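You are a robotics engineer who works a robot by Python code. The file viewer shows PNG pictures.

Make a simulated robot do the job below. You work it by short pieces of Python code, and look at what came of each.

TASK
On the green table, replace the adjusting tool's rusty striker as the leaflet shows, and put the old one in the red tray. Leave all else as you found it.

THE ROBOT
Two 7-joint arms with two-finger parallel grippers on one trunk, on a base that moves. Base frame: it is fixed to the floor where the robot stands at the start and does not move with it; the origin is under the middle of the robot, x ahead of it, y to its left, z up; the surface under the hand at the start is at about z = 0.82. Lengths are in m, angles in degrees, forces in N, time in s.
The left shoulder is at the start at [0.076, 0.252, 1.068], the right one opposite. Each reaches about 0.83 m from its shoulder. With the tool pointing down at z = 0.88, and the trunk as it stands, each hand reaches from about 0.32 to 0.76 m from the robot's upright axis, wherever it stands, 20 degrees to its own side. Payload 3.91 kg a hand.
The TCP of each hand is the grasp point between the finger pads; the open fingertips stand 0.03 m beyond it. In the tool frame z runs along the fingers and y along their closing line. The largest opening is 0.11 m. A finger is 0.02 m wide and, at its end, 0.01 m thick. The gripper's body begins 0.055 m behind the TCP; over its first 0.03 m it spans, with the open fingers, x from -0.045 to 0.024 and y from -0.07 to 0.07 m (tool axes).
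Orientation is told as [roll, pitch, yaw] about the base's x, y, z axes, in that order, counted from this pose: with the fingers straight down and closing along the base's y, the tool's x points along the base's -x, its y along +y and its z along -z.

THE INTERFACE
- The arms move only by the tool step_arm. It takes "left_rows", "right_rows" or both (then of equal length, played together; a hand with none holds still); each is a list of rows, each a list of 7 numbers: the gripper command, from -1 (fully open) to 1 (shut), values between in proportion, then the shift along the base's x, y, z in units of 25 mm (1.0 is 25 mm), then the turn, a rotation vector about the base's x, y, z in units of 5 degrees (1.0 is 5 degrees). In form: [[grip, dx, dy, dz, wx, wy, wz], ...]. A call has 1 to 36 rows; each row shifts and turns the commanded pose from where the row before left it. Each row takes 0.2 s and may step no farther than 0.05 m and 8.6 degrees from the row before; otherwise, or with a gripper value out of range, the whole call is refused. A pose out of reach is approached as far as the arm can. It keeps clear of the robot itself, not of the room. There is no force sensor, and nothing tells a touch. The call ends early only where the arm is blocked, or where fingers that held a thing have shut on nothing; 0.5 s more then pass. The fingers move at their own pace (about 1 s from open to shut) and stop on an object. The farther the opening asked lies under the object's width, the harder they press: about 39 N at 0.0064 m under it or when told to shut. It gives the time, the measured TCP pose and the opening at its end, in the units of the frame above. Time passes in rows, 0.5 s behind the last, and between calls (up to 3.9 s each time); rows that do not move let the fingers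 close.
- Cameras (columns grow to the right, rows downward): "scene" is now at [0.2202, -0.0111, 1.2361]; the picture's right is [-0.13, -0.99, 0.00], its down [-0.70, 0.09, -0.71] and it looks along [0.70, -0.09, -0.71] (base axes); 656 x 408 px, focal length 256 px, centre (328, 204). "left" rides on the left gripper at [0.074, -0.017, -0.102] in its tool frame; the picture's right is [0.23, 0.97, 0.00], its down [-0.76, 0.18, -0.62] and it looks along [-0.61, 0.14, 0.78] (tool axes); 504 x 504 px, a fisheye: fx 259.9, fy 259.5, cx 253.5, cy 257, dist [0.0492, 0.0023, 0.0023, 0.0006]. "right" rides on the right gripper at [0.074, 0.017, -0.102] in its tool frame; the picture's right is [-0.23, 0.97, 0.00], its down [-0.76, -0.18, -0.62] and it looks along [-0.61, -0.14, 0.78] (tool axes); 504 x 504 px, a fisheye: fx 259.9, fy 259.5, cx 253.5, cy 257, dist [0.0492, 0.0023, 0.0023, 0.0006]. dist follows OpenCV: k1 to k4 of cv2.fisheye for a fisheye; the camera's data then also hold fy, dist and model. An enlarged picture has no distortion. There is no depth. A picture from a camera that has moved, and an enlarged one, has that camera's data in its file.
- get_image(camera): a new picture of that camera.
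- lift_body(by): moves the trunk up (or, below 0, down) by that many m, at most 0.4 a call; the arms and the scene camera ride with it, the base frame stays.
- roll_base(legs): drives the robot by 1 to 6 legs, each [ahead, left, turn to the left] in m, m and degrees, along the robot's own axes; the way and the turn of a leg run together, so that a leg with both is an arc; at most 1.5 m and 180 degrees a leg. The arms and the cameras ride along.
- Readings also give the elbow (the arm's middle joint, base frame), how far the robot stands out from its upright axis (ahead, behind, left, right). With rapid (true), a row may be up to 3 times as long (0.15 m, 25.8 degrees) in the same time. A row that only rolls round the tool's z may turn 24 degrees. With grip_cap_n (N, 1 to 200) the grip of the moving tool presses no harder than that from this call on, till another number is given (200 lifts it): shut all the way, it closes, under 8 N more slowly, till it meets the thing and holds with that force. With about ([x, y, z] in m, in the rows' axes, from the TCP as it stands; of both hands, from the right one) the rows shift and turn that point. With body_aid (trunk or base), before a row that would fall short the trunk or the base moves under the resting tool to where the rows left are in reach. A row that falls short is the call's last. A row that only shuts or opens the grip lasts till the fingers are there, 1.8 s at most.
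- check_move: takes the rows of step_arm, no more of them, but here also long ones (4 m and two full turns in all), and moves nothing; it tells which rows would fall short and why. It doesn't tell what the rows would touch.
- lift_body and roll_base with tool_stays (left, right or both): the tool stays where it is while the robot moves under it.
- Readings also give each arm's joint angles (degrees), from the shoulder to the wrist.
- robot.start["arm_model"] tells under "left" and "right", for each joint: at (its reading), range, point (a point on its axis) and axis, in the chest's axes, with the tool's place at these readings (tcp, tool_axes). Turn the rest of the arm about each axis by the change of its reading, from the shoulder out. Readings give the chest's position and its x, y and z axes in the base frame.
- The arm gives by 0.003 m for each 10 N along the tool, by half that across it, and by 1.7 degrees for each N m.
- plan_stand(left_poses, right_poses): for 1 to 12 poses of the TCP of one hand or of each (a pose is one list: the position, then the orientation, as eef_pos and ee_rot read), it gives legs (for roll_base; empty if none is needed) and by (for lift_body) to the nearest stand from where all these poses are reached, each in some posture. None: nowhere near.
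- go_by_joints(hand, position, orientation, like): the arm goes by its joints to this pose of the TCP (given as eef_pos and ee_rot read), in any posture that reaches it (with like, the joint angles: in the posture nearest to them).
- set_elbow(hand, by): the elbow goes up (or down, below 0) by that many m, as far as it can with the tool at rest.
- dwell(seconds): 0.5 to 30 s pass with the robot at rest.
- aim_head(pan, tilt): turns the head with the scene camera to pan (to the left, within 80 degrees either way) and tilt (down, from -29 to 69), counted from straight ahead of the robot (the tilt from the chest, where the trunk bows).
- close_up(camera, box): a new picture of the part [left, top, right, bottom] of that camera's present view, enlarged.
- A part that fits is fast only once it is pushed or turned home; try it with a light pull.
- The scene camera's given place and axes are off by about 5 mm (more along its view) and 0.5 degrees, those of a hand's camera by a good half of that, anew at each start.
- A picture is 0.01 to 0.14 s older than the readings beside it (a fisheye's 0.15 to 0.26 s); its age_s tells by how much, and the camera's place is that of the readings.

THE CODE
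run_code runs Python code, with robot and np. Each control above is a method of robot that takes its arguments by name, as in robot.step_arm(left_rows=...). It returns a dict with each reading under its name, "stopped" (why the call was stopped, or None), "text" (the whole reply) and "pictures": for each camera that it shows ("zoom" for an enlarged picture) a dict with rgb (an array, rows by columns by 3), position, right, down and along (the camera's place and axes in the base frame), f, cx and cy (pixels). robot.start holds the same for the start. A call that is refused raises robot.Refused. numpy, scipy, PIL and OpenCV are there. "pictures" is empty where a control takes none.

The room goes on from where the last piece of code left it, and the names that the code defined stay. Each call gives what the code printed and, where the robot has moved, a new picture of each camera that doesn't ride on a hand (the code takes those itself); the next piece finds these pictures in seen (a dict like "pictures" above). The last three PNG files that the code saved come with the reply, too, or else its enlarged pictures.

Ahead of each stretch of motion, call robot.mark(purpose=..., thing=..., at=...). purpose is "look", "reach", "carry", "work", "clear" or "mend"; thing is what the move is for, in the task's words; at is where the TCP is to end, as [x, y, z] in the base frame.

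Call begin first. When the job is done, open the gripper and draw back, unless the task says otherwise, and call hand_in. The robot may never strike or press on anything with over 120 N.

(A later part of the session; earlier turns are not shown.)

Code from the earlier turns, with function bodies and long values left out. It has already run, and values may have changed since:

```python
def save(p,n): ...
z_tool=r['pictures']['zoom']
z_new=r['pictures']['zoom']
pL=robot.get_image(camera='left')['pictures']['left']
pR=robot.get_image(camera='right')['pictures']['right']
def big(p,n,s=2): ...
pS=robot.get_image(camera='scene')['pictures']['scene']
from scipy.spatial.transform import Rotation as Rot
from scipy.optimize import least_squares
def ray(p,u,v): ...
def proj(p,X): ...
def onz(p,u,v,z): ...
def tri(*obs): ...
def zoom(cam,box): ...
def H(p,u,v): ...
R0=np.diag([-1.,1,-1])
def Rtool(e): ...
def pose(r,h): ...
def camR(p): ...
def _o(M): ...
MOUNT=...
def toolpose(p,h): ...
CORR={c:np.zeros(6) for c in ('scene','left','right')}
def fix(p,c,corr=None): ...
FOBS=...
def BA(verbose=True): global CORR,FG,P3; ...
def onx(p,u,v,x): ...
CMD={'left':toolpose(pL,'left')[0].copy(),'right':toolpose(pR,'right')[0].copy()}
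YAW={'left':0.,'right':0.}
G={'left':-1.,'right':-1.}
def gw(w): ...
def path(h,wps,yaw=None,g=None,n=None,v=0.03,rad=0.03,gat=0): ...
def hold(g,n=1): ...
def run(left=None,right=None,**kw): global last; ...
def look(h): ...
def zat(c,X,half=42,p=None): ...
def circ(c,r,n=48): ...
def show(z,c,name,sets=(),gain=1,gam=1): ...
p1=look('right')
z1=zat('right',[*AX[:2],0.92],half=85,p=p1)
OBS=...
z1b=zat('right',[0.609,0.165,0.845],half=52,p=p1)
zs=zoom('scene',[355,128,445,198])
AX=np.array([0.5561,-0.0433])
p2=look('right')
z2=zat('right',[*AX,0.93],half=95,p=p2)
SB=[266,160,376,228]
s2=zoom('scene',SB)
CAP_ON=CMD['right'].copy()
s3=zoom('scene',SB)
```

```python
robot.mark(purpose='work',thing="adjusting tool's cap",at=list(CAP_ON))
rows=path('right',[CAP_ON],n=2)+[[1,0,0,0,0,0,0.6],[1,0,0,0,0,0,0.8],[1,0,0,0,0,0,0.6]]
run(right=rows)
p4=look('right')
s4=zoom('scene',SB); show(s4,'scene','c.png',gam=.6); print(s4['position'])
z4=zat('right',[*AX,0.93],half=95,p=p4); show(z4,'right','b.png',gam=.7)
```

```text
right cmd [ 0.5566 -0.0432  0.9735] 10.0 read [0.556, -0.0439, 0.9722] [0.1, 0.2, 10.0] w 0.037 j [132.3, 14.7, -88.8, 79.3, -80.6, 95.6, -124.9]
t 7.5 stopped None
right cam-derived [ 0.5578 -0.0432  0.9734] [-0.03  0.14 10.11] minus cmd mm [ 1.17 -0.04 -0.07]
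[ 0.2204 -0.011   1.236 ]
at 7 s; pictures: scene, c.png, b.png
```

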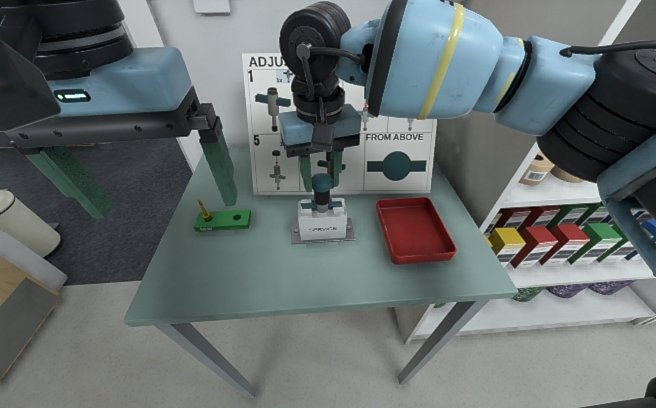

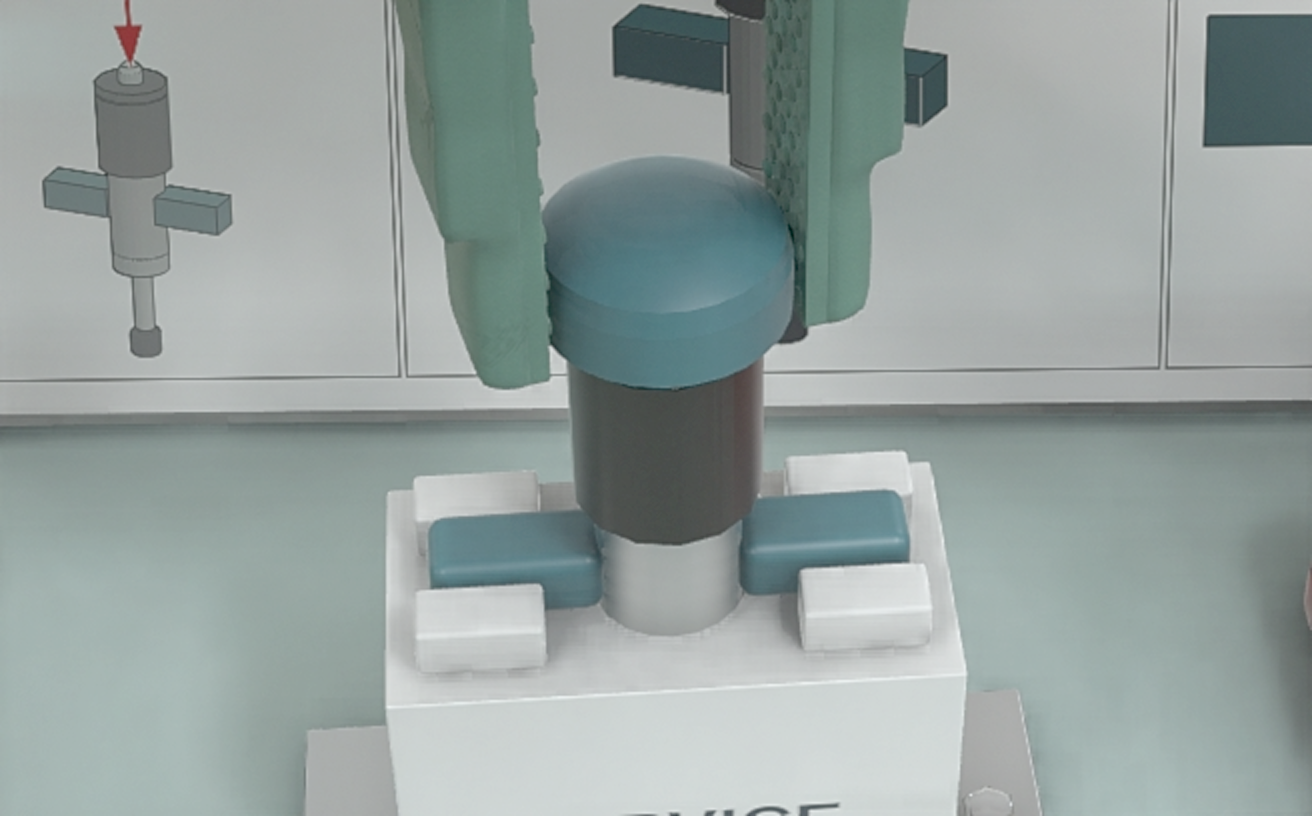

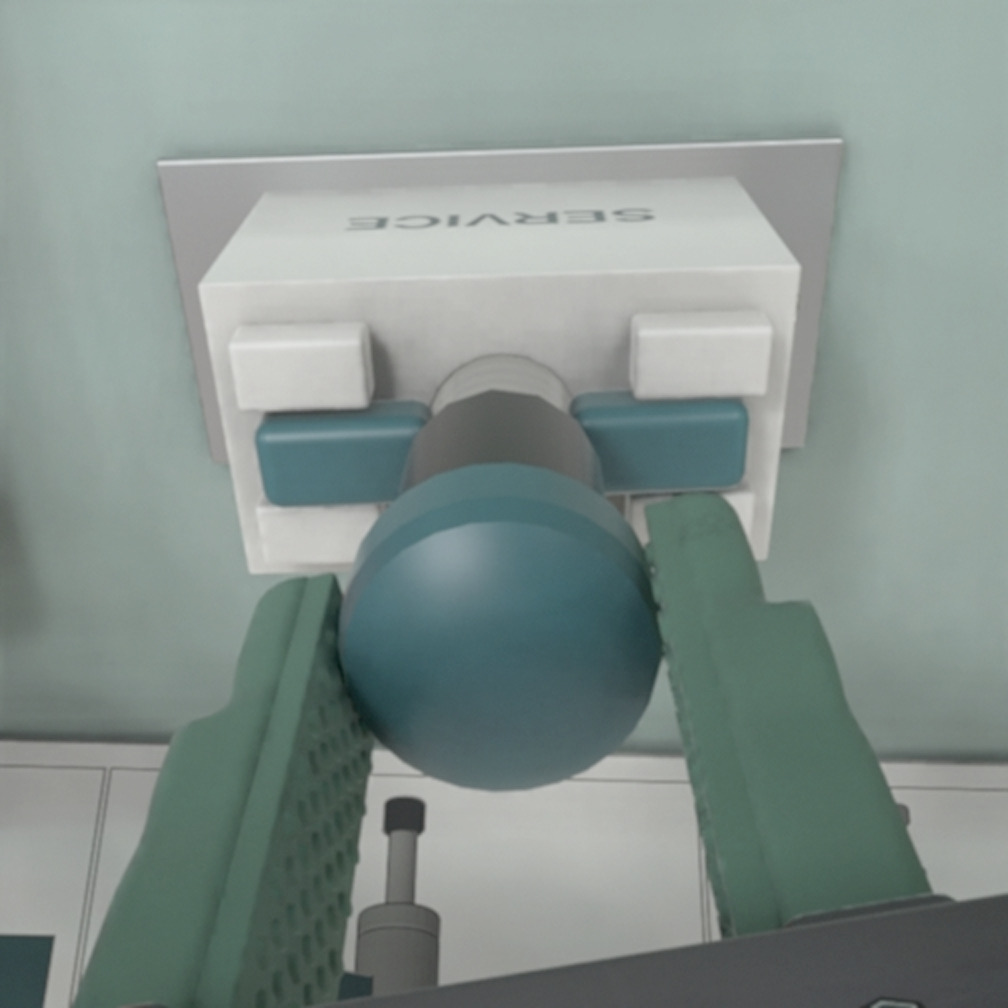

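```python
print(robot.check_move(right_rows=[[1,0,0,0,0,0,2]]*18)['text'])
s4b=zoom('scene',[300,188,344,215]); print(s4b['f']); show(s4b,'scene','a.png',gam=.6)
```

```text
right hand would fall short: row 6, 7, 8, 9, 10, 11, 12, 13, 14, 15, 16, 17, 18 (row 6: joint 7 at its end (1 is at the shoulder); short by 0.0 m and 12.0 degrees; another posture of the arm reaches the last pose; with body_aid the robot looks for a place from which the rows are in reach)
3816.9
at 7 s; pictures: scene, a.png
```

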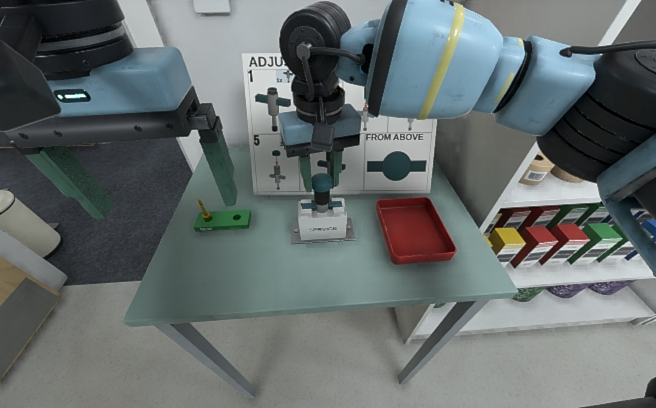

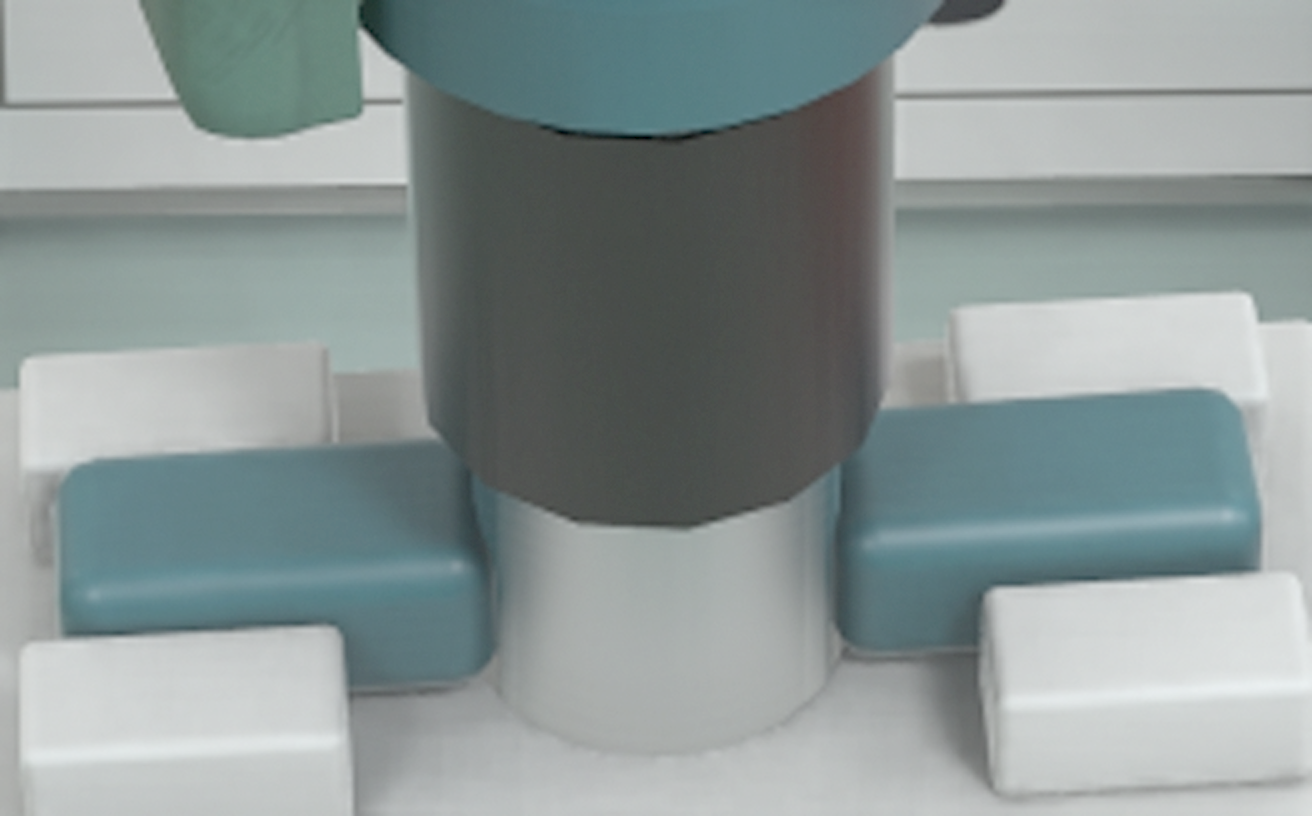

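```python
robot.mark(purpose='work',thing="adjusting tool's cap",at=list(CAP_ON+[0,0,0.0015]))
run(right=path('right',[CAP_ON+[0,0,0.0015]],yaw=54))
p5=look('right')
s5=zoom('scene',SB); show(s5,'scene','c.png',gam=.6)
s5b=zoom('scene',[300,188,344,215]); show(s5b,'scene','a.png',gam=.6)
z5=zat('right',[*AX,0.93],half=95,p=p5); show(z5,'right','b.png',gam=.7)
```

```text
right cmd [ 0.5566 -0.0432  0.975 ] 54.0 read [0.5546, -0.0445, 0.9739] [0.2, -0.2, 53.9] w 0.037 j [130.7, 14.9, -86.2, 79.6, -82.6, 97.3, -168.4]
t 9.5 stopped None
right cam-derived [ 0.5546 -0.0424  0.9741] [ 0.09 -0.18 54.06] minus cmd mm [-2.03  0.75 -0.9 ]
at 9 s; pictures: scene, c.png, a.png, b.png
```

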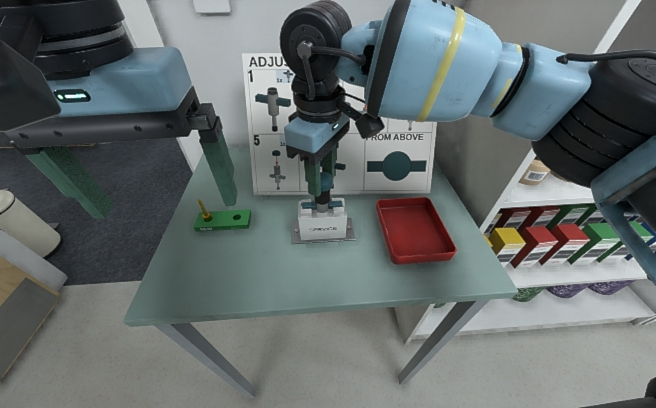

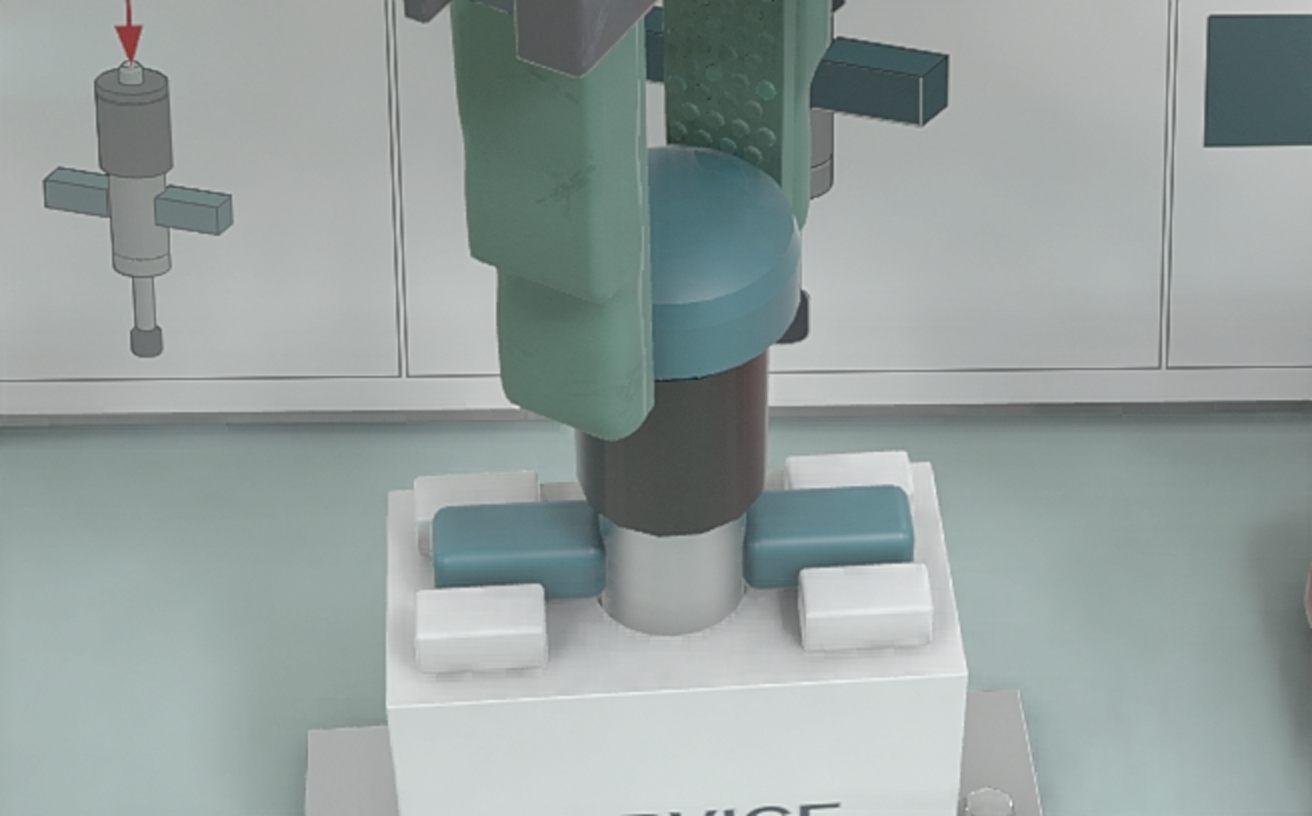

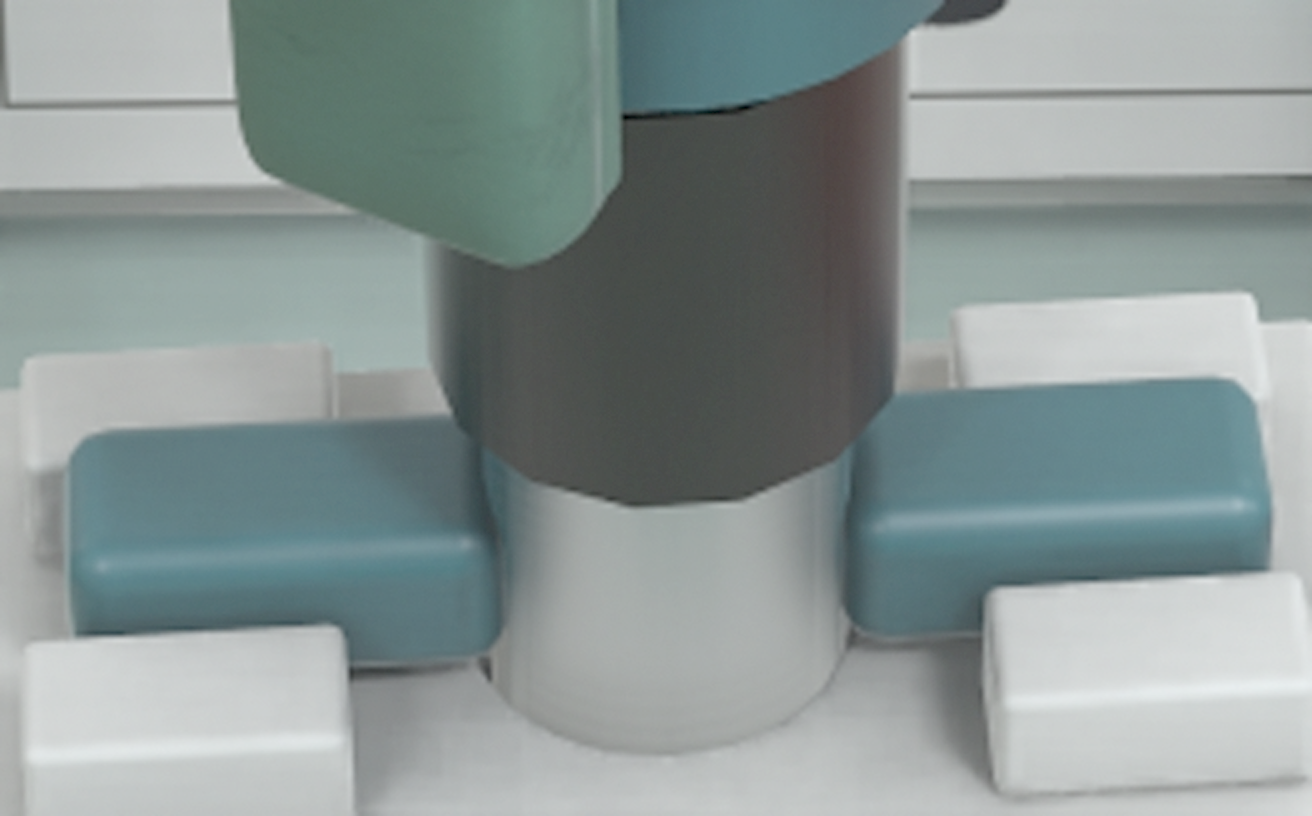

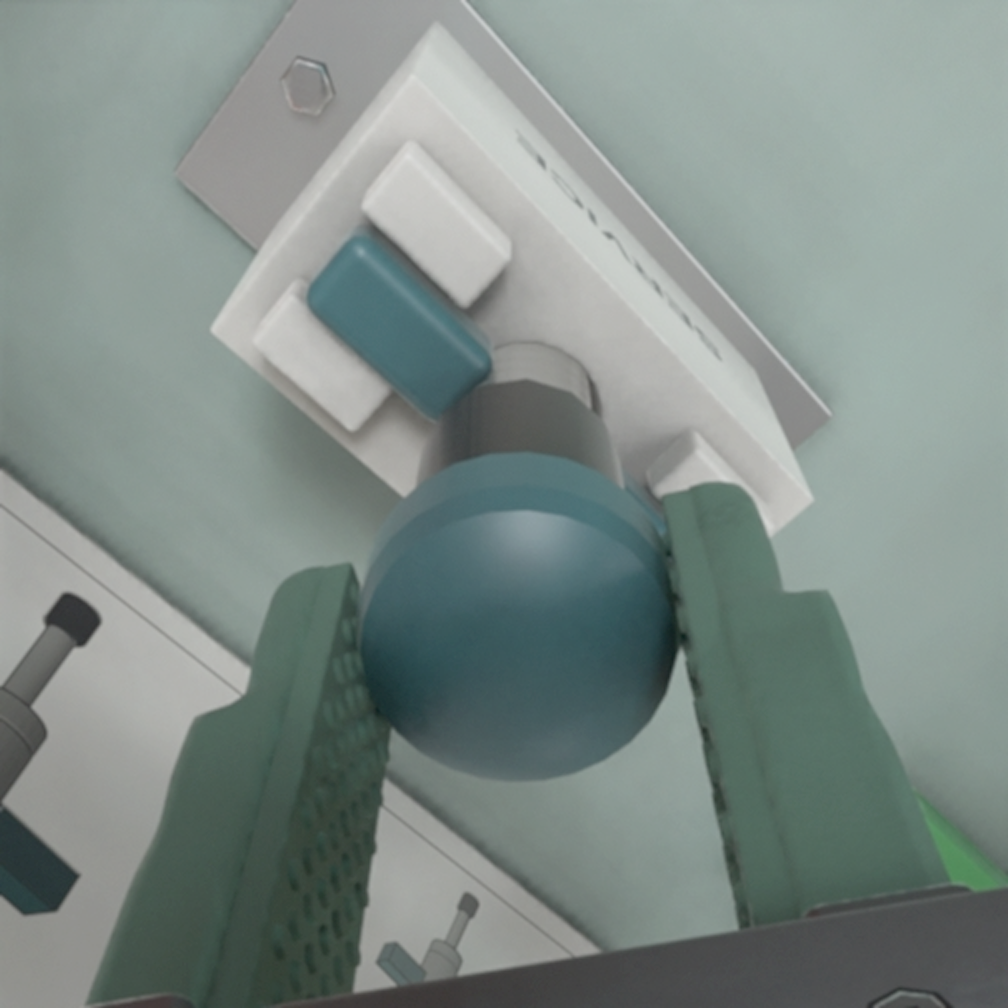

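```python
# joint fit: each stop of a hand has its own small pose error
STOPS={}   # name -> (cam, picture, cmd pos or None, cmd yaw)
def stop(n,c,p,cmd=None,yaw=0): STOPS[n]=(c,p,None if cmd is None else np.array(cmd,float),yaw)
O2=[];F2=[]
def ob(sn,z,**k):
    for n,(u,v) in k.items(): O2.append((n,sn,z,u/2,v/2))
stop('L0','left',pL,toolpose(pL,'left')[0]);stop('R0','right',pR,toolpose(pR,'right')[0]);stop('S0','scene',pS)
stop('R1','right',p1,[0.5563,-0.0442,1.005]);stop('R2','right',p2,CAP_ON);stop('R4','right',p4,CAP_ON,10);stop('R5','right',p5,CAP_ON+[0,0,.0015],54)
stop('S2','scene',s2);stop('S4','scene',s4);stop('S5','scene',s5)
for n,c,p,u,v in OBS: O2.append((n,'R1' if p is z1 else {'left':'L0','right':'R0','scene':'S0'}[c],p,u,v))
for h,p,sx,sy,u,v in FOBS: sn='L0' if h=='left' else 'R0'; F2.append((sn,sn,p,sx,sy*.055,u/2,v/2))
ob('R1',z1b,tip=(756,620),shoulder=(555,546),hole=(194,582),blkFR=(88,491),blkFL=(696,389),blkBR=(50,703))
ob('R2',z2,plFR=(153,199),plFL=(830,67),plBL=(833,385),boxFR=(192,315),boxFL=(786,203),boxBL=(795,506))
ob('R4',z4,plFR=(158,161),plFL=(843,140),plBL=(804,447),plBR=(213,462),boxFR=(199,284),boxFL=(799,265),boxBL=(769,558),boxBR=(249,574))
ob('R5',z5,plBR=(175,176),plFL=(831,413),boxFR=(414,73),boxFL=(814,497),boxBR=(210,329))
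ob('S2',s2,boxFL=(385,706),boxFR=(966,671),boxBL=(387,490),boxBR=(931,461))
ob('S4',s4,boxFL=(386,708),boxFR=(967,673),boxBL=(388,492),boxBR=(931,463))
ob('S5',s5,boxFL=(386,708),boxFR=(968,673),boxBL=(389,492),boxBR=(932,463))
for sv,sh,z,sy,u,v in [('S2','R2',s2,1,536,364),('S2','R2',s2,-1,803,341),('S4','R4',s4,1,549,381),('S4','R4',s4,-1,807,326),('S5','R5',s5,1,654,409)]: F2.append((sv,sh,z,1,sy*.0187,u/2,v/2))
F2.append(('S0','L0',z_new,1,-.055,666/2,292/2))
def BA2(verbose=True):
    global CORR,P3,FG,TRUE,OFF
    names=sorted({o[0] for o in O2 if sum(q[0]==o[0] for q in O2)>1}); sn=list(STOPS)
    X0=[tri(*[(o[2],o[3],o[4]) for o in O2 if o[0]==n])[0] for n in names]
    base={s:(toolpose(STOPS[s][1],STOPS[s][0]) if STOPS[s][0]!='scene' else (STOPS[s][1]['position'],camR(STOPS[s][1]))) for s in sn}
    def un(x):
        C={c:x[6*i:6*i+6] for i,c in enumerate(('scene','left','right'))}; f=x[18:22]; off={'left':x[22:25],'right':x[25:28]}
        E=dict(zip(sn,x[28:28+6*len(sn)].reshape(-1,6))); P=dict(zip(names,x[28+6*len(sn):].reshape(-1,3)))
        T={s:(base[s][0]+E[s][:3],Rot.from_rotvec(E[s][3:]).as_matrix()@base[s][1]) for s in sn}; K={}
        for s in sn:
            c=STOPS[s][0]; t,R=T[s]
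            if c!='scene': t=t+R@MOUNT[c][0]; R=R@MOUNT[c][1]
            K[s]=(t+R@C[c][:3],R@Rot.from_rotvec(C[c][3:]).as_matrix())
        return C,f,off,E,P,T,K
    def pj(k,z,X): c=k[1].T@(X-k[0]); return np.array([z['f']*c[0]/c[2]+z['cx'],z['f']*c[1]/c[2]+z['cy']])
    def res(x):
        C,f,off,E,P,T,K=un(x); r=[]
        for n,s,z,u,v in O2:
            if n in P: r+=list((pj(K[s],z,P[n])-[u,v])/0.6)
        for sv,sh,z,sx,y,u,v in F2:
            t,R=T[sh]; X=t+R@np.array([sx*(0.01+f[0])+f[3],y+np.sign(y)*f[1],0.03+f[2]]); r+=list((pj(K[sv],z,X)-[u,v])/1.3)
        for c in C:
            s=1 if c=='scene' else .55; r+=list(C[c][:3]/(0.004*s))+list(C[c][3:]/np.radians(0.4*s))
        for s in sn:
            c,p,cmd,yw=STOPS[s]
            r+=list(E[s][:3]/(0.0002 if c=='scene' else 0.0008))+list(E[s][3:]/np.radians(0.02 if c=='scene' else 0.08))
            if cmd is not None: r+=list((T[s][0]-cmd-off[c])/0.0003)
        r+=list(f/[.0004,.0004,.0004,.001]); return np.array(r)
    s=least_squares(res,np.r_[np.zeros(28+6*len(sn)),np.ravel(X0)],x_scale=1e-3)
    CORR,FG,OFF,E,P3,TRUE,K=un(s.x)
    print('rms',np.sqrt(np.mean(s.fun**2)).round(2),'max',np.abs(s.fun).max().round(2),'FG',(FG*1e3).round(2),'OFF',{k:(v*1e3).round(2) for k,v in OFF.items()})
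    for c in CORR: print(c,(CORR[c][:3]*1000).round(1),np.degrees(CORR[c][3:]).round(2))
    if verbose:
        for n in P3: print(n,P3[n].round(4))
    for s_ in sn:
        if STOPS[s_][2] is not None: print(s_,TRUE[s_][0].round(4),((TRUE[s_][0]-STOPS[s_][2])*1e3).round(2),Rot.from_matrix(TRUE[s_][1]@R0).as_euler('xyz',degrees=True).round(2))
    print('box centre',np.mean([P3[k] for k in ('boxFR','boxFL','boxBR','boxBL')],0).round(4),'plate',np.mean([P3[k] for k in ('plFR','plFL','plBR','plBL')],0).round(4))
BA2()
print(robot.check_move(right_rows=[[0,0,0,0,0,0,-2]]*34)['text'])
```

```text
rms 1.08 max 9.94 FG [-0.09  0.79  0.1  -0.06] OFF {'left': array([ 0.4 , -0.52,  0.19]), 'right': array([-0.43,  0.36, -0.38])}
scene [ 0.7  4.8 -3.3] [ 0.58 -0.28 -0.04]
left [-1.3  2.9 -0.5] [-0.01  0.19  0.22]
right [-0.3  1.7 -0. ] [-0.07  0.19  0.05]
blkBR [0.6235 0.1083 0.8358]
blkFL [0.5868 0.2193 0.8351]
blkFR [0.5807 0.1105 0.8349]
boxBL [5.801e-01 8.000e-04 8.890e-01]
boxBR [ 0.5761 -0.0887  0.8883]
boxFL [0.533  0.0032 0.8882]
boxFR [ 0.5285 -0.086   0.8884]
hole [0.6036 0.134  0.8355]
plBL [0.5874 0.0201 0.8248]
plBR [ 0.5814 -0.1084  0.8237]
plFL [0.5288 0.023  0.8243]
plFR [ 0.5223 -0.1055  0.8241]
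shoulder [0.6066 0.1935 0.8476]
tip [0.6064 0.1933 0.8915]
L0 [0.4148 0.1227 1.0862] [ 0.4  -0.52  0.19] [-0.09  0.02  0.17]
R0 [ 0.3924 -0.183   1.0547] [-0.24  0.42 -0.1 ] [-0.06 -0.04  0.21]
R1 [ 0.5553 -0.044   1.0048] [-0.97  0.16 -0.21] [-0.01  0.14  0.33]
R2 [ 0.5562 -0.0429  0.9729] [-0.39  0.33 -0.57] [-0.02  0.09  0.21]
R4 [ 0.5564 -0.0429  0.9729] [-0.15  0.33 -0.59] [0.08 0.1  9.32]
R5 [ 0.5562 -0.0426  0.9746] [-0.39  0.57 -0.4 ] [ 0.07 -0.13 54.14]
box centre [ 0.5544 -0.0427  0.8885] plate [ 0.555  -0.0427  0.8242]
every row is in reach
at 9 s; pictures: scene
```

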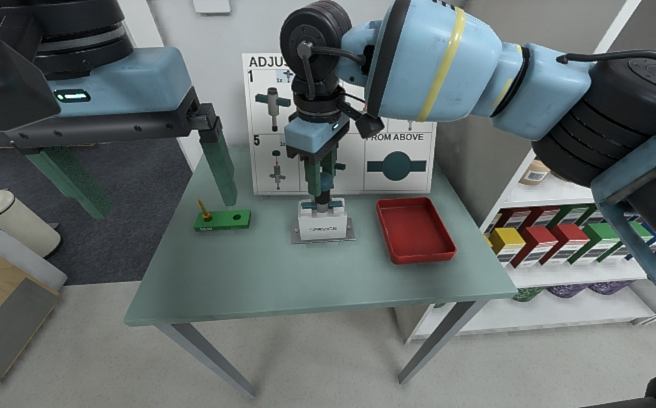

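```python
import inspect
LAG={'R4':1,'R5':1,'R1':1}
def BA2(verbose=True):
    global CORR,P3,FG,TRUE,OFF,KK
    names=sorted({o[0] for o in O2 if sum(q[0]==o[0] for q in O2)>1}); sn=list(STOPS)
    X0=[tri(*[(o[2],o[3],o[4]) for o in O2 if o[0]==n])[0] for n in names]
    base={s:(toolpose(STOPS[s][1],STOPS[s][0]) if STOPS[s][0]!='scene' else (STOPS[s][1]['position'],camR(STOPS[s][1]))) for s in sn}
    def un(x):
        C={c:x[6*i:6*i+6] for i,c in enumerate(('scene','left','right'))}; f=x[18:22]; off={'left':x[22:25],'right':x[25:28]}
        E=dict(zip(sn,x[28:28+6*len(sn)].reshape(-1,6))); P=dict(zip(names,x[28+6*len(sn):].reshape(-1,3)))
        T={s:(base[s][0]+E[s][:3],Rot.from_rotvec(E[s][3:]).as_matrix()@base[s][1]) for s in sn}; K={}
        for s in sn:
            c=STOPS[s][0]; t,R=T[s]
            if c!='scene': t=t+R@MOUNT[c][0]; R=R@MOUNT[c][1]
            K[s]=(t+R@C[c][:3],R@Rot.from_rotvec(C[c][3:]).as_matrix())
        return C,f,off,E,P,T,K
    def pj(k,z,X): c=k[1].T@(X-k[0]); return np.array([z['f']*c[0]/c[2]+z['cx'],z['f']*c[1]/c[2]+z['cy']])
    def res(x,rep=False):
        C,f,off,E,P,T,K=un(x); r=[]
        for n,s,z,u,v in O2:
            if n in P:
                e=(pj(K[s],z,P[n])-[u,v])/0.6; r+=list(e)
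                if rep and abs(e).max()>2: print('  out',n,s,e.round(1))
        for sv,sh,z,sx,y,u,v in F2:
            t,R=T[sh]; X=t+R@np.array([sx*(0.01+f[0])+f[3],y+np.sign(y)*f[1],0.03+f[2]]); e=(pj(K[sv],z,X)-[u,v])/1.3; r+=list(e)
            if rep and abs(e).max()>2: print('  out finger',sv,sh,sx,y,e.round(1))
        for c in C:
            s=1 if c=='scene' else .55; r+=list(C[c][:3]/(0.004*s))+list(C[c][3:]/np.radians(0.4*s))
        for s in sn:
            c,p,cmd,yw=STOPS[s]
            r+=list(E[s][:3]/(0.0003 if c=='scene' else 0.0015 if s in LAG else 0.0008))+list(E[s][3:]/np.radians(0.03 if c=='scene' else [.08,.08,1.5] if s in LAG else 0.08))
            if cmd is not None: r+=list((T[s][0]-cmd-off[c])/(0.0015 if s=='R1' else 0.0003))
        r+=list(f/[.0004,.0004,.0004,.001]); return np.array(r)
    s=least_squares(res,np.r_[np.zeros(28+6*len(sn)),np.ravel(X0)],x_scale=1e-3); res(s.x,True)
    CORR,FG,OFF,E,P3,TRUE,KK=un(s.x)
    print('rms',np.sqrt(np.mean(s.fun**2)).round(2),'max',np.abs(s.fun).max().round(2),'FG',(FG*1e3).round(2),'OFF',{k:(v*1e3).round(2) for k,v in OFF.items()})
    for c in CORR: print(c,(CORR[c][:3]*1000).round(1),np.degrees(CORR[c][3:]).round(2))
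    if verbose:
        for n in P3: print(n,P3[n].round(4))
    for s_ in sn:
        if STOPS[s_][2] is not None: print(s_,TRUE[s_][0].round(4),((TRUE[s_][0]-STOPS[s_][2])*1e3).round(2),Rot.from_matrix(TRUE[s_][1]@R0).as_euler('xyz',degrees=True).round(2))
    print('box centre',np.mean([P3[k] for k in ('boxFR','boxFL','boxBR','boxBL')],0).round(4),'plate',np.mean([P3[k] for k in ('plFR','plFL','plBR','plBL')],0).round(4))
BA2()
```

```text
out plBR R5 [-0.6 -2.1]
rms 0.57 max 2.13 FG [-0.1   0.76  0.1  -0.1 ] OFF {'left': array([ 0.33, -0.07,  0.6 ]), 'right': array([-0.26,  0.36, -0.55])}
scene [-0.2  4.8 -4. ] [ 0.58 -0.15  0.07]
left [-1.1  2.9 -0.5] [-0.03  0.12  0.26]
right [-0.5  1.9  0.1] [-0.01  0.29 -0.02]
blkBR [0.624  0.1083 0.8357]
blkFL [0.5875 0.2195 0.8351]
blkFR [0.5811 0.1106 0.8347]
boxBL [5.806e-01 6.000e-04 8.885e-01]
boxBR [ 0.5755 -0.0889  0.8886]
boxFL [0.5333 0.0033 0.8879]
boxFR [ 0.5282 -0.086   0.8884]
hole [0.6041 0.1341 0.8353]
plBL [0.5881 0.0199 0.8241]
plBR [ 0.5804 -0.1086  0.8245]
plFL [0.5291 0.0232 0.824 ]
plFR [ 0.5218 -0.1053  0.8243]
shoulder [0.6073 0.1937 0.8475]
tip [0.6071 0.1935 0.8914]
L0 [0.4147 0.1232 1.0866] [ 0.33 -0.07  0.6 ] [-0.07  0.01  0.1 ]
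R0 [ 0.3925 -0.1829  1.0544] [-0.14  0.46 -0.41] [-0.02 -0.03  0.03]
R1 [ 0.555  -0.0443  1.0051] [-1.27 -0.07  0.12] [-0.    0.09  0.06]
R2 [ 0.5562 -0.043   0.9729] [-0.36  0.19 -0.59] [-0.01  0.09 -0.01]
R4 [ 0.5564 -0.0428  0.9729] [-0.17  0.38 -0.63] [-0.03  0.13  8.19]
R5 [ 0.5563 -0.0428  0.9744] [-0.32  0.42 -0.61] [ 0.11 -0.12 53.77]
box centre [ 0.5544 -0.0427  0.8884] plate [ 0.5548 -0.0427  0.8242]
at 9 s; pictures: none, as the robot has not moved
```

```python
AX=np.array([0.5545,-0.0427]); AXR=np.array([0.5548,-0.0431])
def roll(h,yaw,g=None,vmax=22):
    d=yaw-YAW[h] if not isinstance(yaw,tuple) else yaw[1]-yaw[0]
    n=int(np.ceil(abs(d)/vmax))+2; w=np.minimum(np.minimum(np.arange(n)+1,n-np.arange(n))/3,1); w/=w.sum()
    return [[float(G[h] if g is None else g),0,0,0,0,0,float(d*k/5)] for k in w]
def sh(g,d): return [[float(g),*map(float,np.array(d)/.025),0,0,0]]
go=gw(0.054)
rows=sh(1,[0,0,-0.0013])+hold(go)
rr=roll('right',-270,g=go); rr[0][1:4]=list((np.array([*AXR,0.9737])-CMD['right']-[0,0,-0.0013])/.025)
rows+=rr+hold(1)
print(len(rows),rr[0],robot.check_move(right_rows=rows)['text'])
robot.mark(purpose='work',thing="adjusting tool's cap",at=[*AXR,0.9737])
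run(right=rows)
p6=look('right')
s6=zoom('scene',SB); show(s6,'scene','c.png',gam=.6)
s6b=zoom('scene',[300,188,344,215]); show(s6b,'scene','a.png',gam=.6)
z6=zat('right',[*AX,0.93],half=95,p=p6); show(z6,'right','b.png',[circ([*AX,0.9457],.019),circ([*AX,0.9557],.019),circ([*AX,0.9097],.0142),np.array([P3[k] for k in P3])],gam=.7)
```

```text
20 [0.018181818181818188, np.float64(-0.07200000000000095), np.float64(0.004000000000000115), np.float64(1.2836953722228372e-15), 0, 0, -1.44] every row is in reach
right cmd [ 0.5548 -0.0431  0.9737] -270.0 read [0.5526, -0.0424, 0.9729] [-0.1, 0.0, 90.0] w 0.037 j [147.0, 12.6, -110.7, 80.2, -63.2, 80.7, 150.9]
t 14.8 stopped None
right cam-derived [ 0.553  -0.0435  0.9727] [-8.000e-02  9.000e-02  9.011e+01] minus cmd mm [-1.8  -0.42 -0.99]
at 15 s; pictures: scene, c.png, a.png, b.png
```

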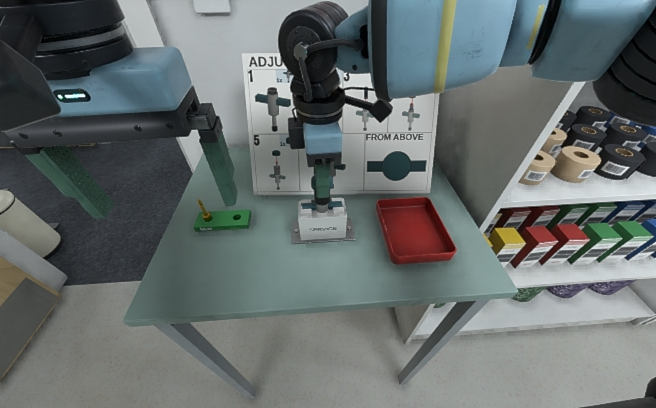

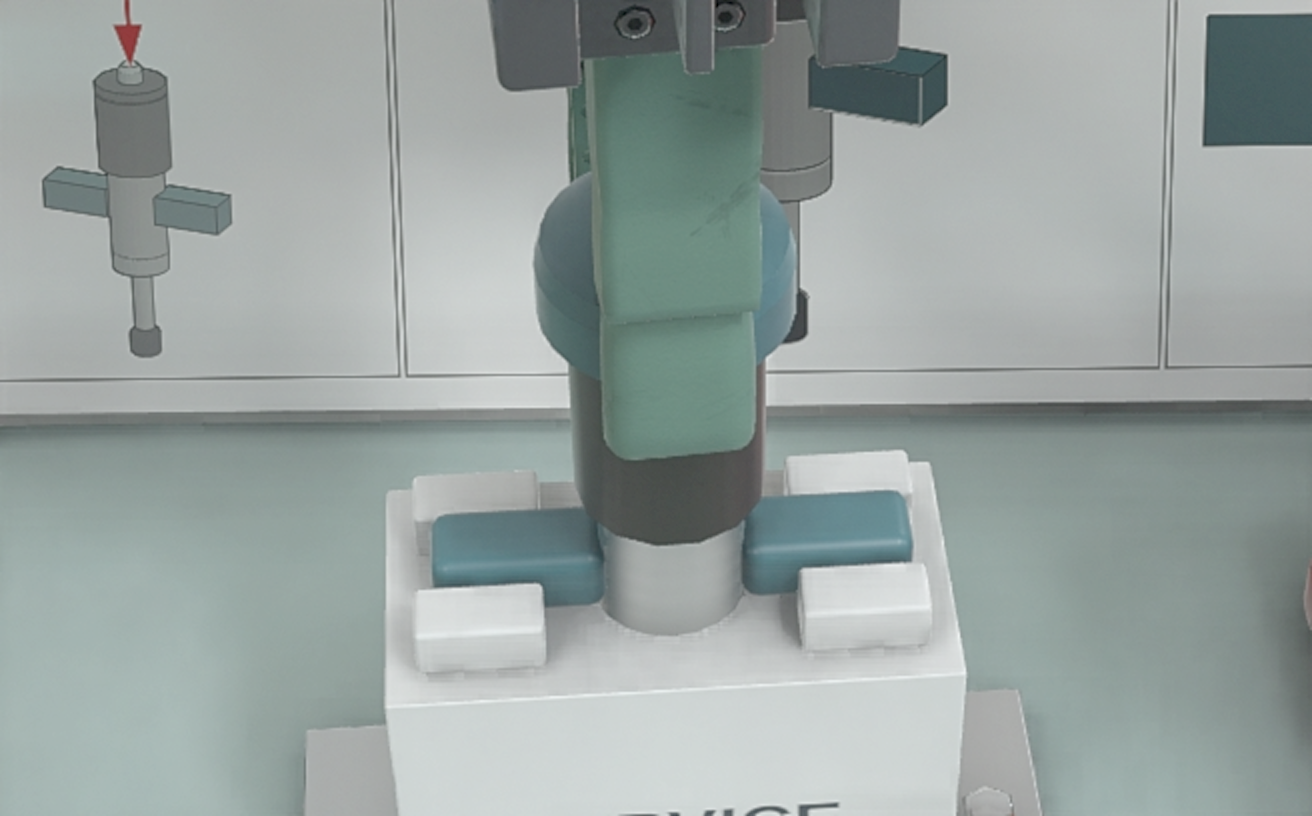

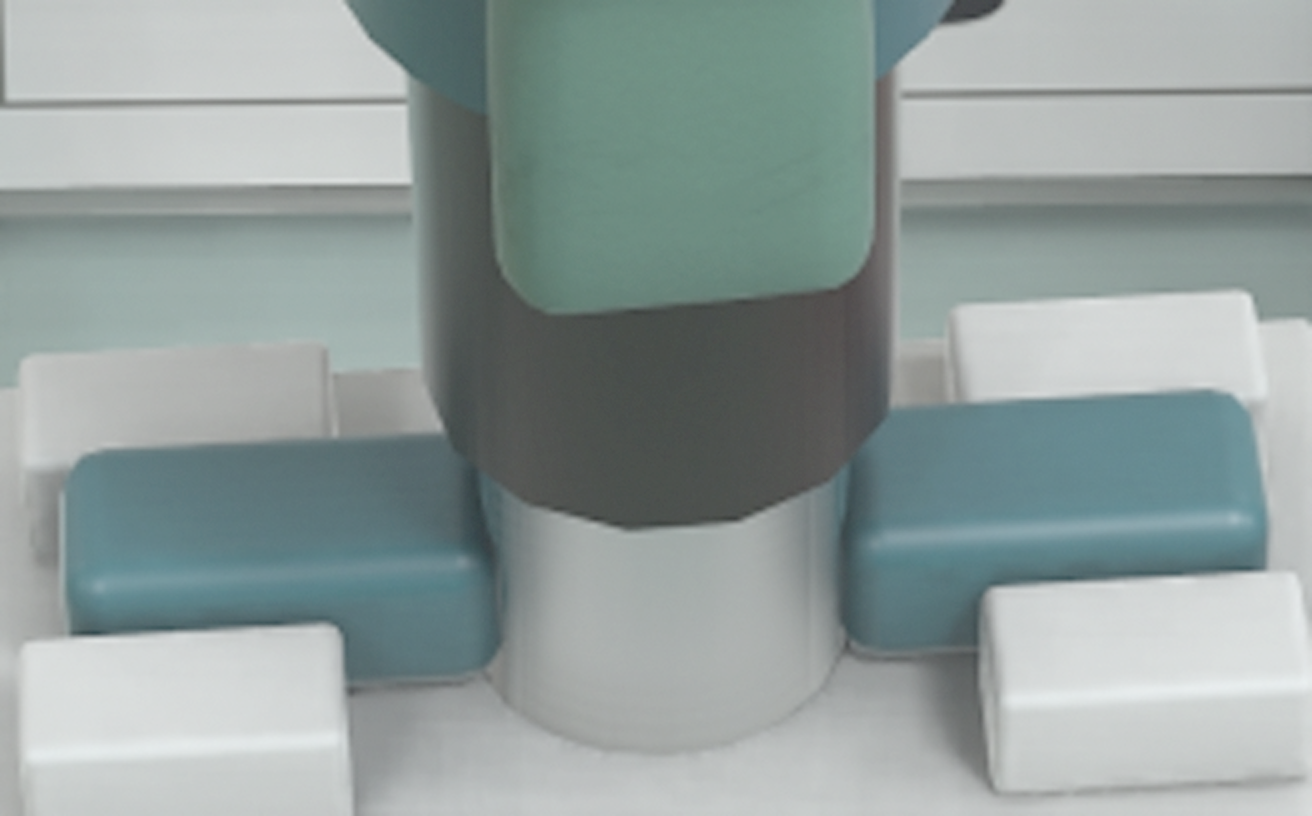

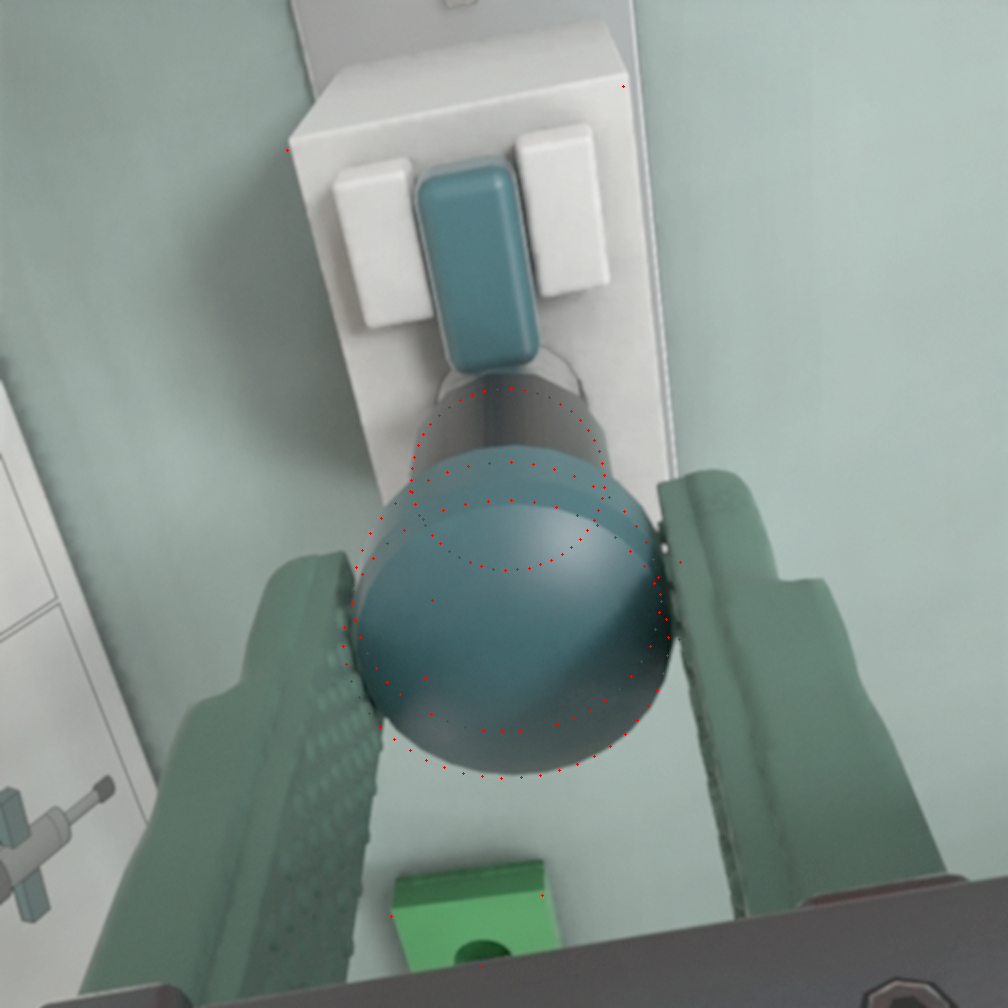

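```python
stop('R6','right',p6,CMD['right'].copy(),90)
ob('R6',z6,boxBR=(289,142),boxFR=(627,73),blkFR=(545,882),blkBR=(393,903))
robot.mark(purpose='work',thing="adjusting tool's cap",at=[*AXR,0.9757])
rr=roll('right',-120,g=1,vmax=20); rr[0][3]=0.002/.025
run(right=rr+hold(1))
p7=look('right')
s7=zoom('scene',SB); show(s7,'scene','c.png',gam=.6)
s7b=zoom('scene',[300,188,344,215]); show(s7b,'scene','a.png',gam=.6)
z7=zat('right',[*AX,0.93],half=95,p=p7); show(z7,'right','b.png',[np.array([P3[k] for k in P3])],gam=.7)
```

```text
right cmd [ 0.5548 -0.0431  0.9757] -120.0 read [0.5532, -0.0443, 0.974] [0.1, 0.1, -119.8] w 0.0368 j [137.8, 14.8, -96.3, 80.0, -74.7, 90.6, 4.2]
t 17.2 stopped None
right cam-derived [ 0.5533 -0.0439  0.9744] [ 1.1000e-01 -9.0000e-02 -1.1967e+02] minus cmd mm [-1.46 -0.82 -1.32]
at 17 s; pictures: scene, c.png, a.png, b.png
```

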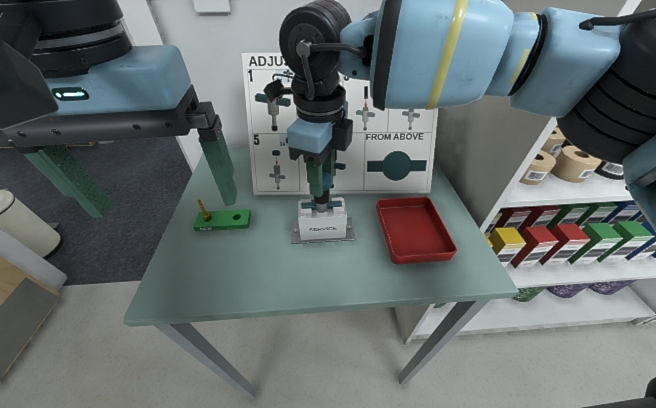

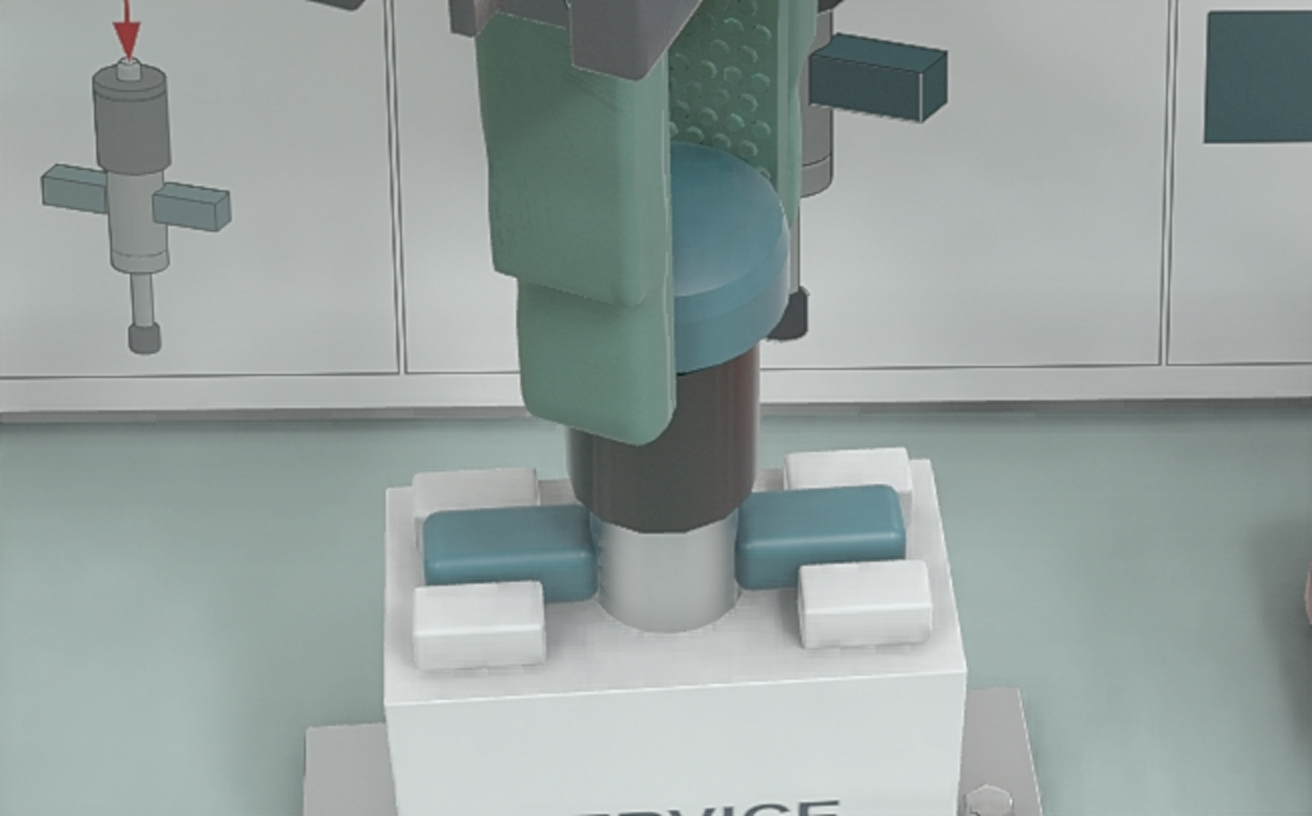

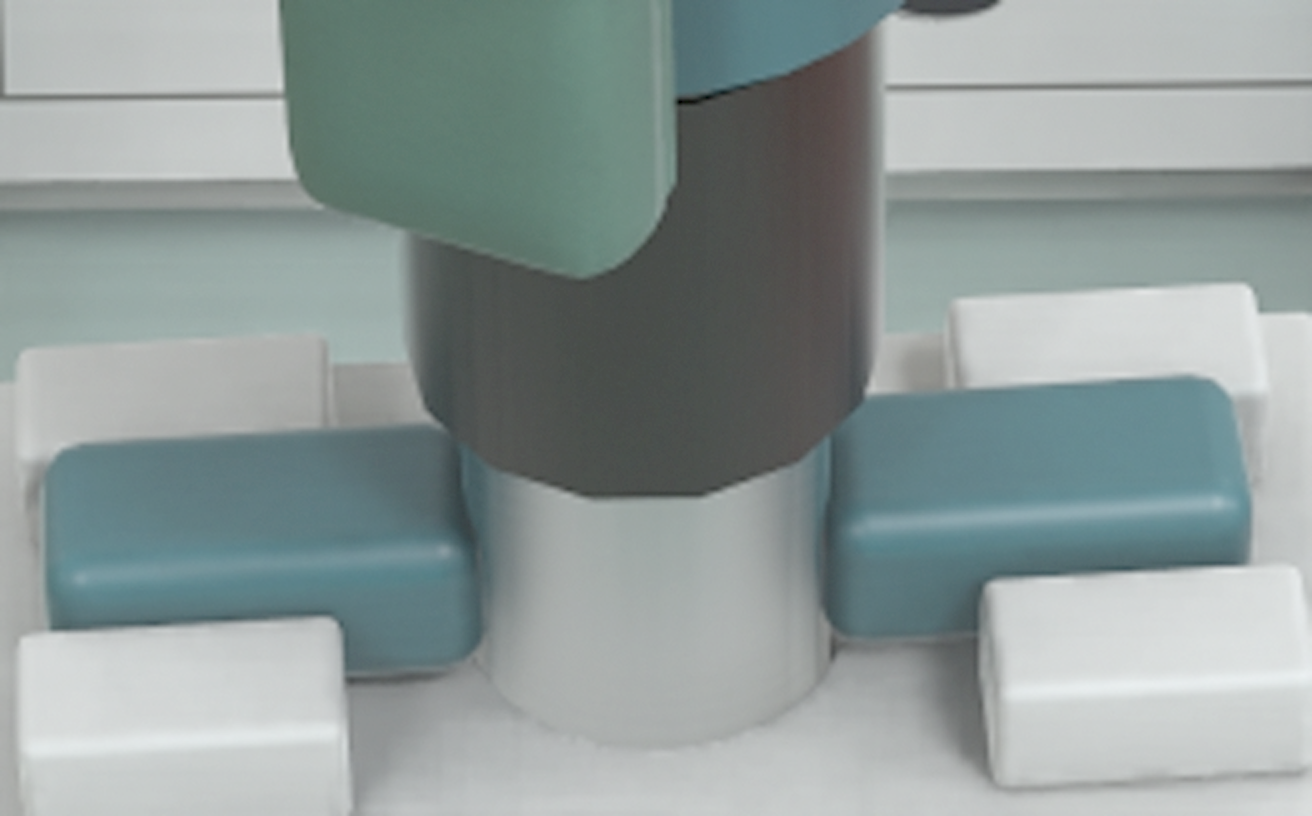

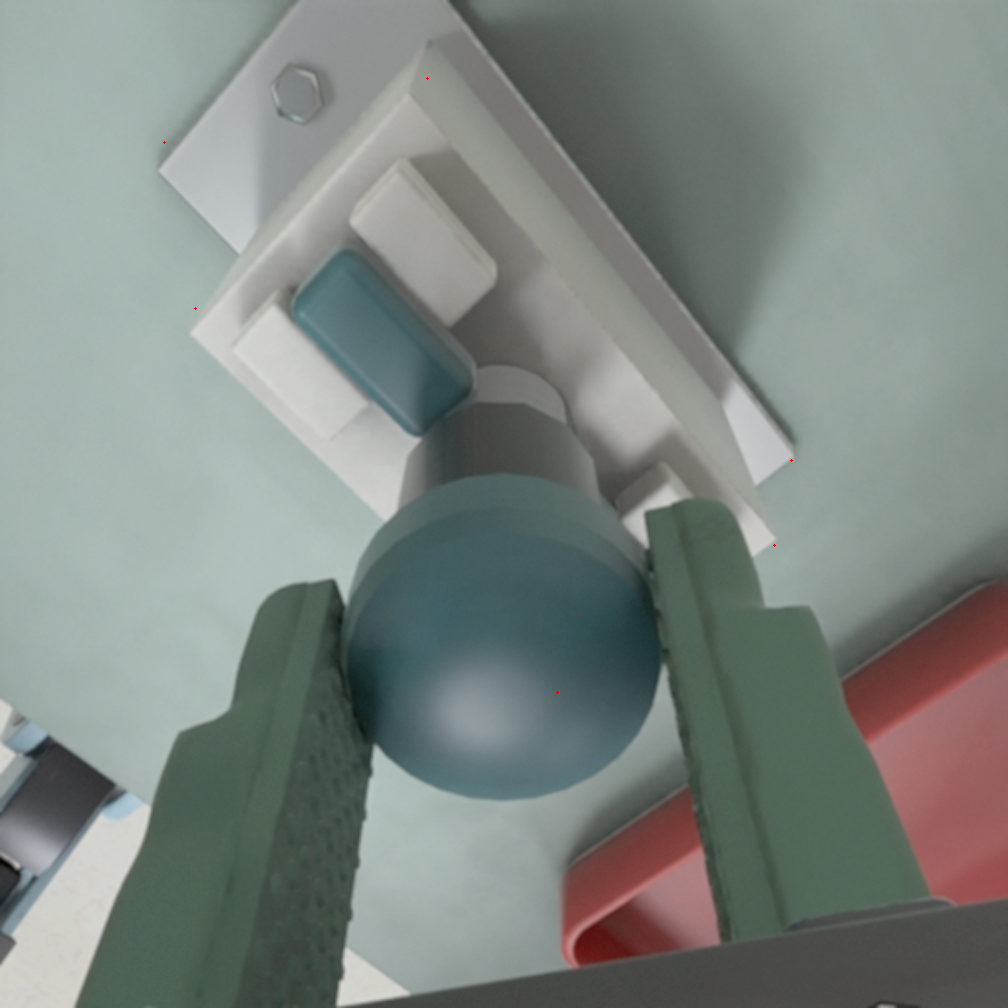

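```python
stop('R7','right',p7,CMD['right'].copy(),-120); LAG['R7']=1
ob('R7',z7,plFL=(159,171),boxFL=(190,333),boxBL=(411,94),boxBR=(776,539),plBR=(795,453))
robot.mark(purpose='work',thing="adjusting tool's cap",at=[*AXR,0.9782])
rr=roll('right',0,g=1,vmax=20); rr[0][3]=0.0015/.025; rr[-1][3]=0.001/.025
run(right=rr+hold(1))
p8=look('right')
s8=zoom('scene',SB); show(s8,'scene','c.png',gam=.6)
s8b=zoom('scene',[300,188,344,215]); show(s8b,'scene','a.png',gam=.6)
z8=zat('right',[*AX,0.93],half=95,p=p8); show(z8,'right','b.png',[np.array([P3[k] for k in P3])],gam=.7)
```

```text
right cmd [ 0.5548 -0.0431  0.9782] 0.0 read [0.5541, -0.0426, 0.9762] [0.2, 0.1, -0.1] w 0.0368 j [132.4, 14.9, -88.1, 79.6, -80.9, 96.1, -114.5]
t 19.3 stopped None
right cam-derived [ 0.554  -0.0433  0.9764] [ 0.17 -0.03  0.04] minus cmd mm [-0.83 -0.24 -1.81]
at 19 s; pictures: scene, c.png, a.png, b.png
```

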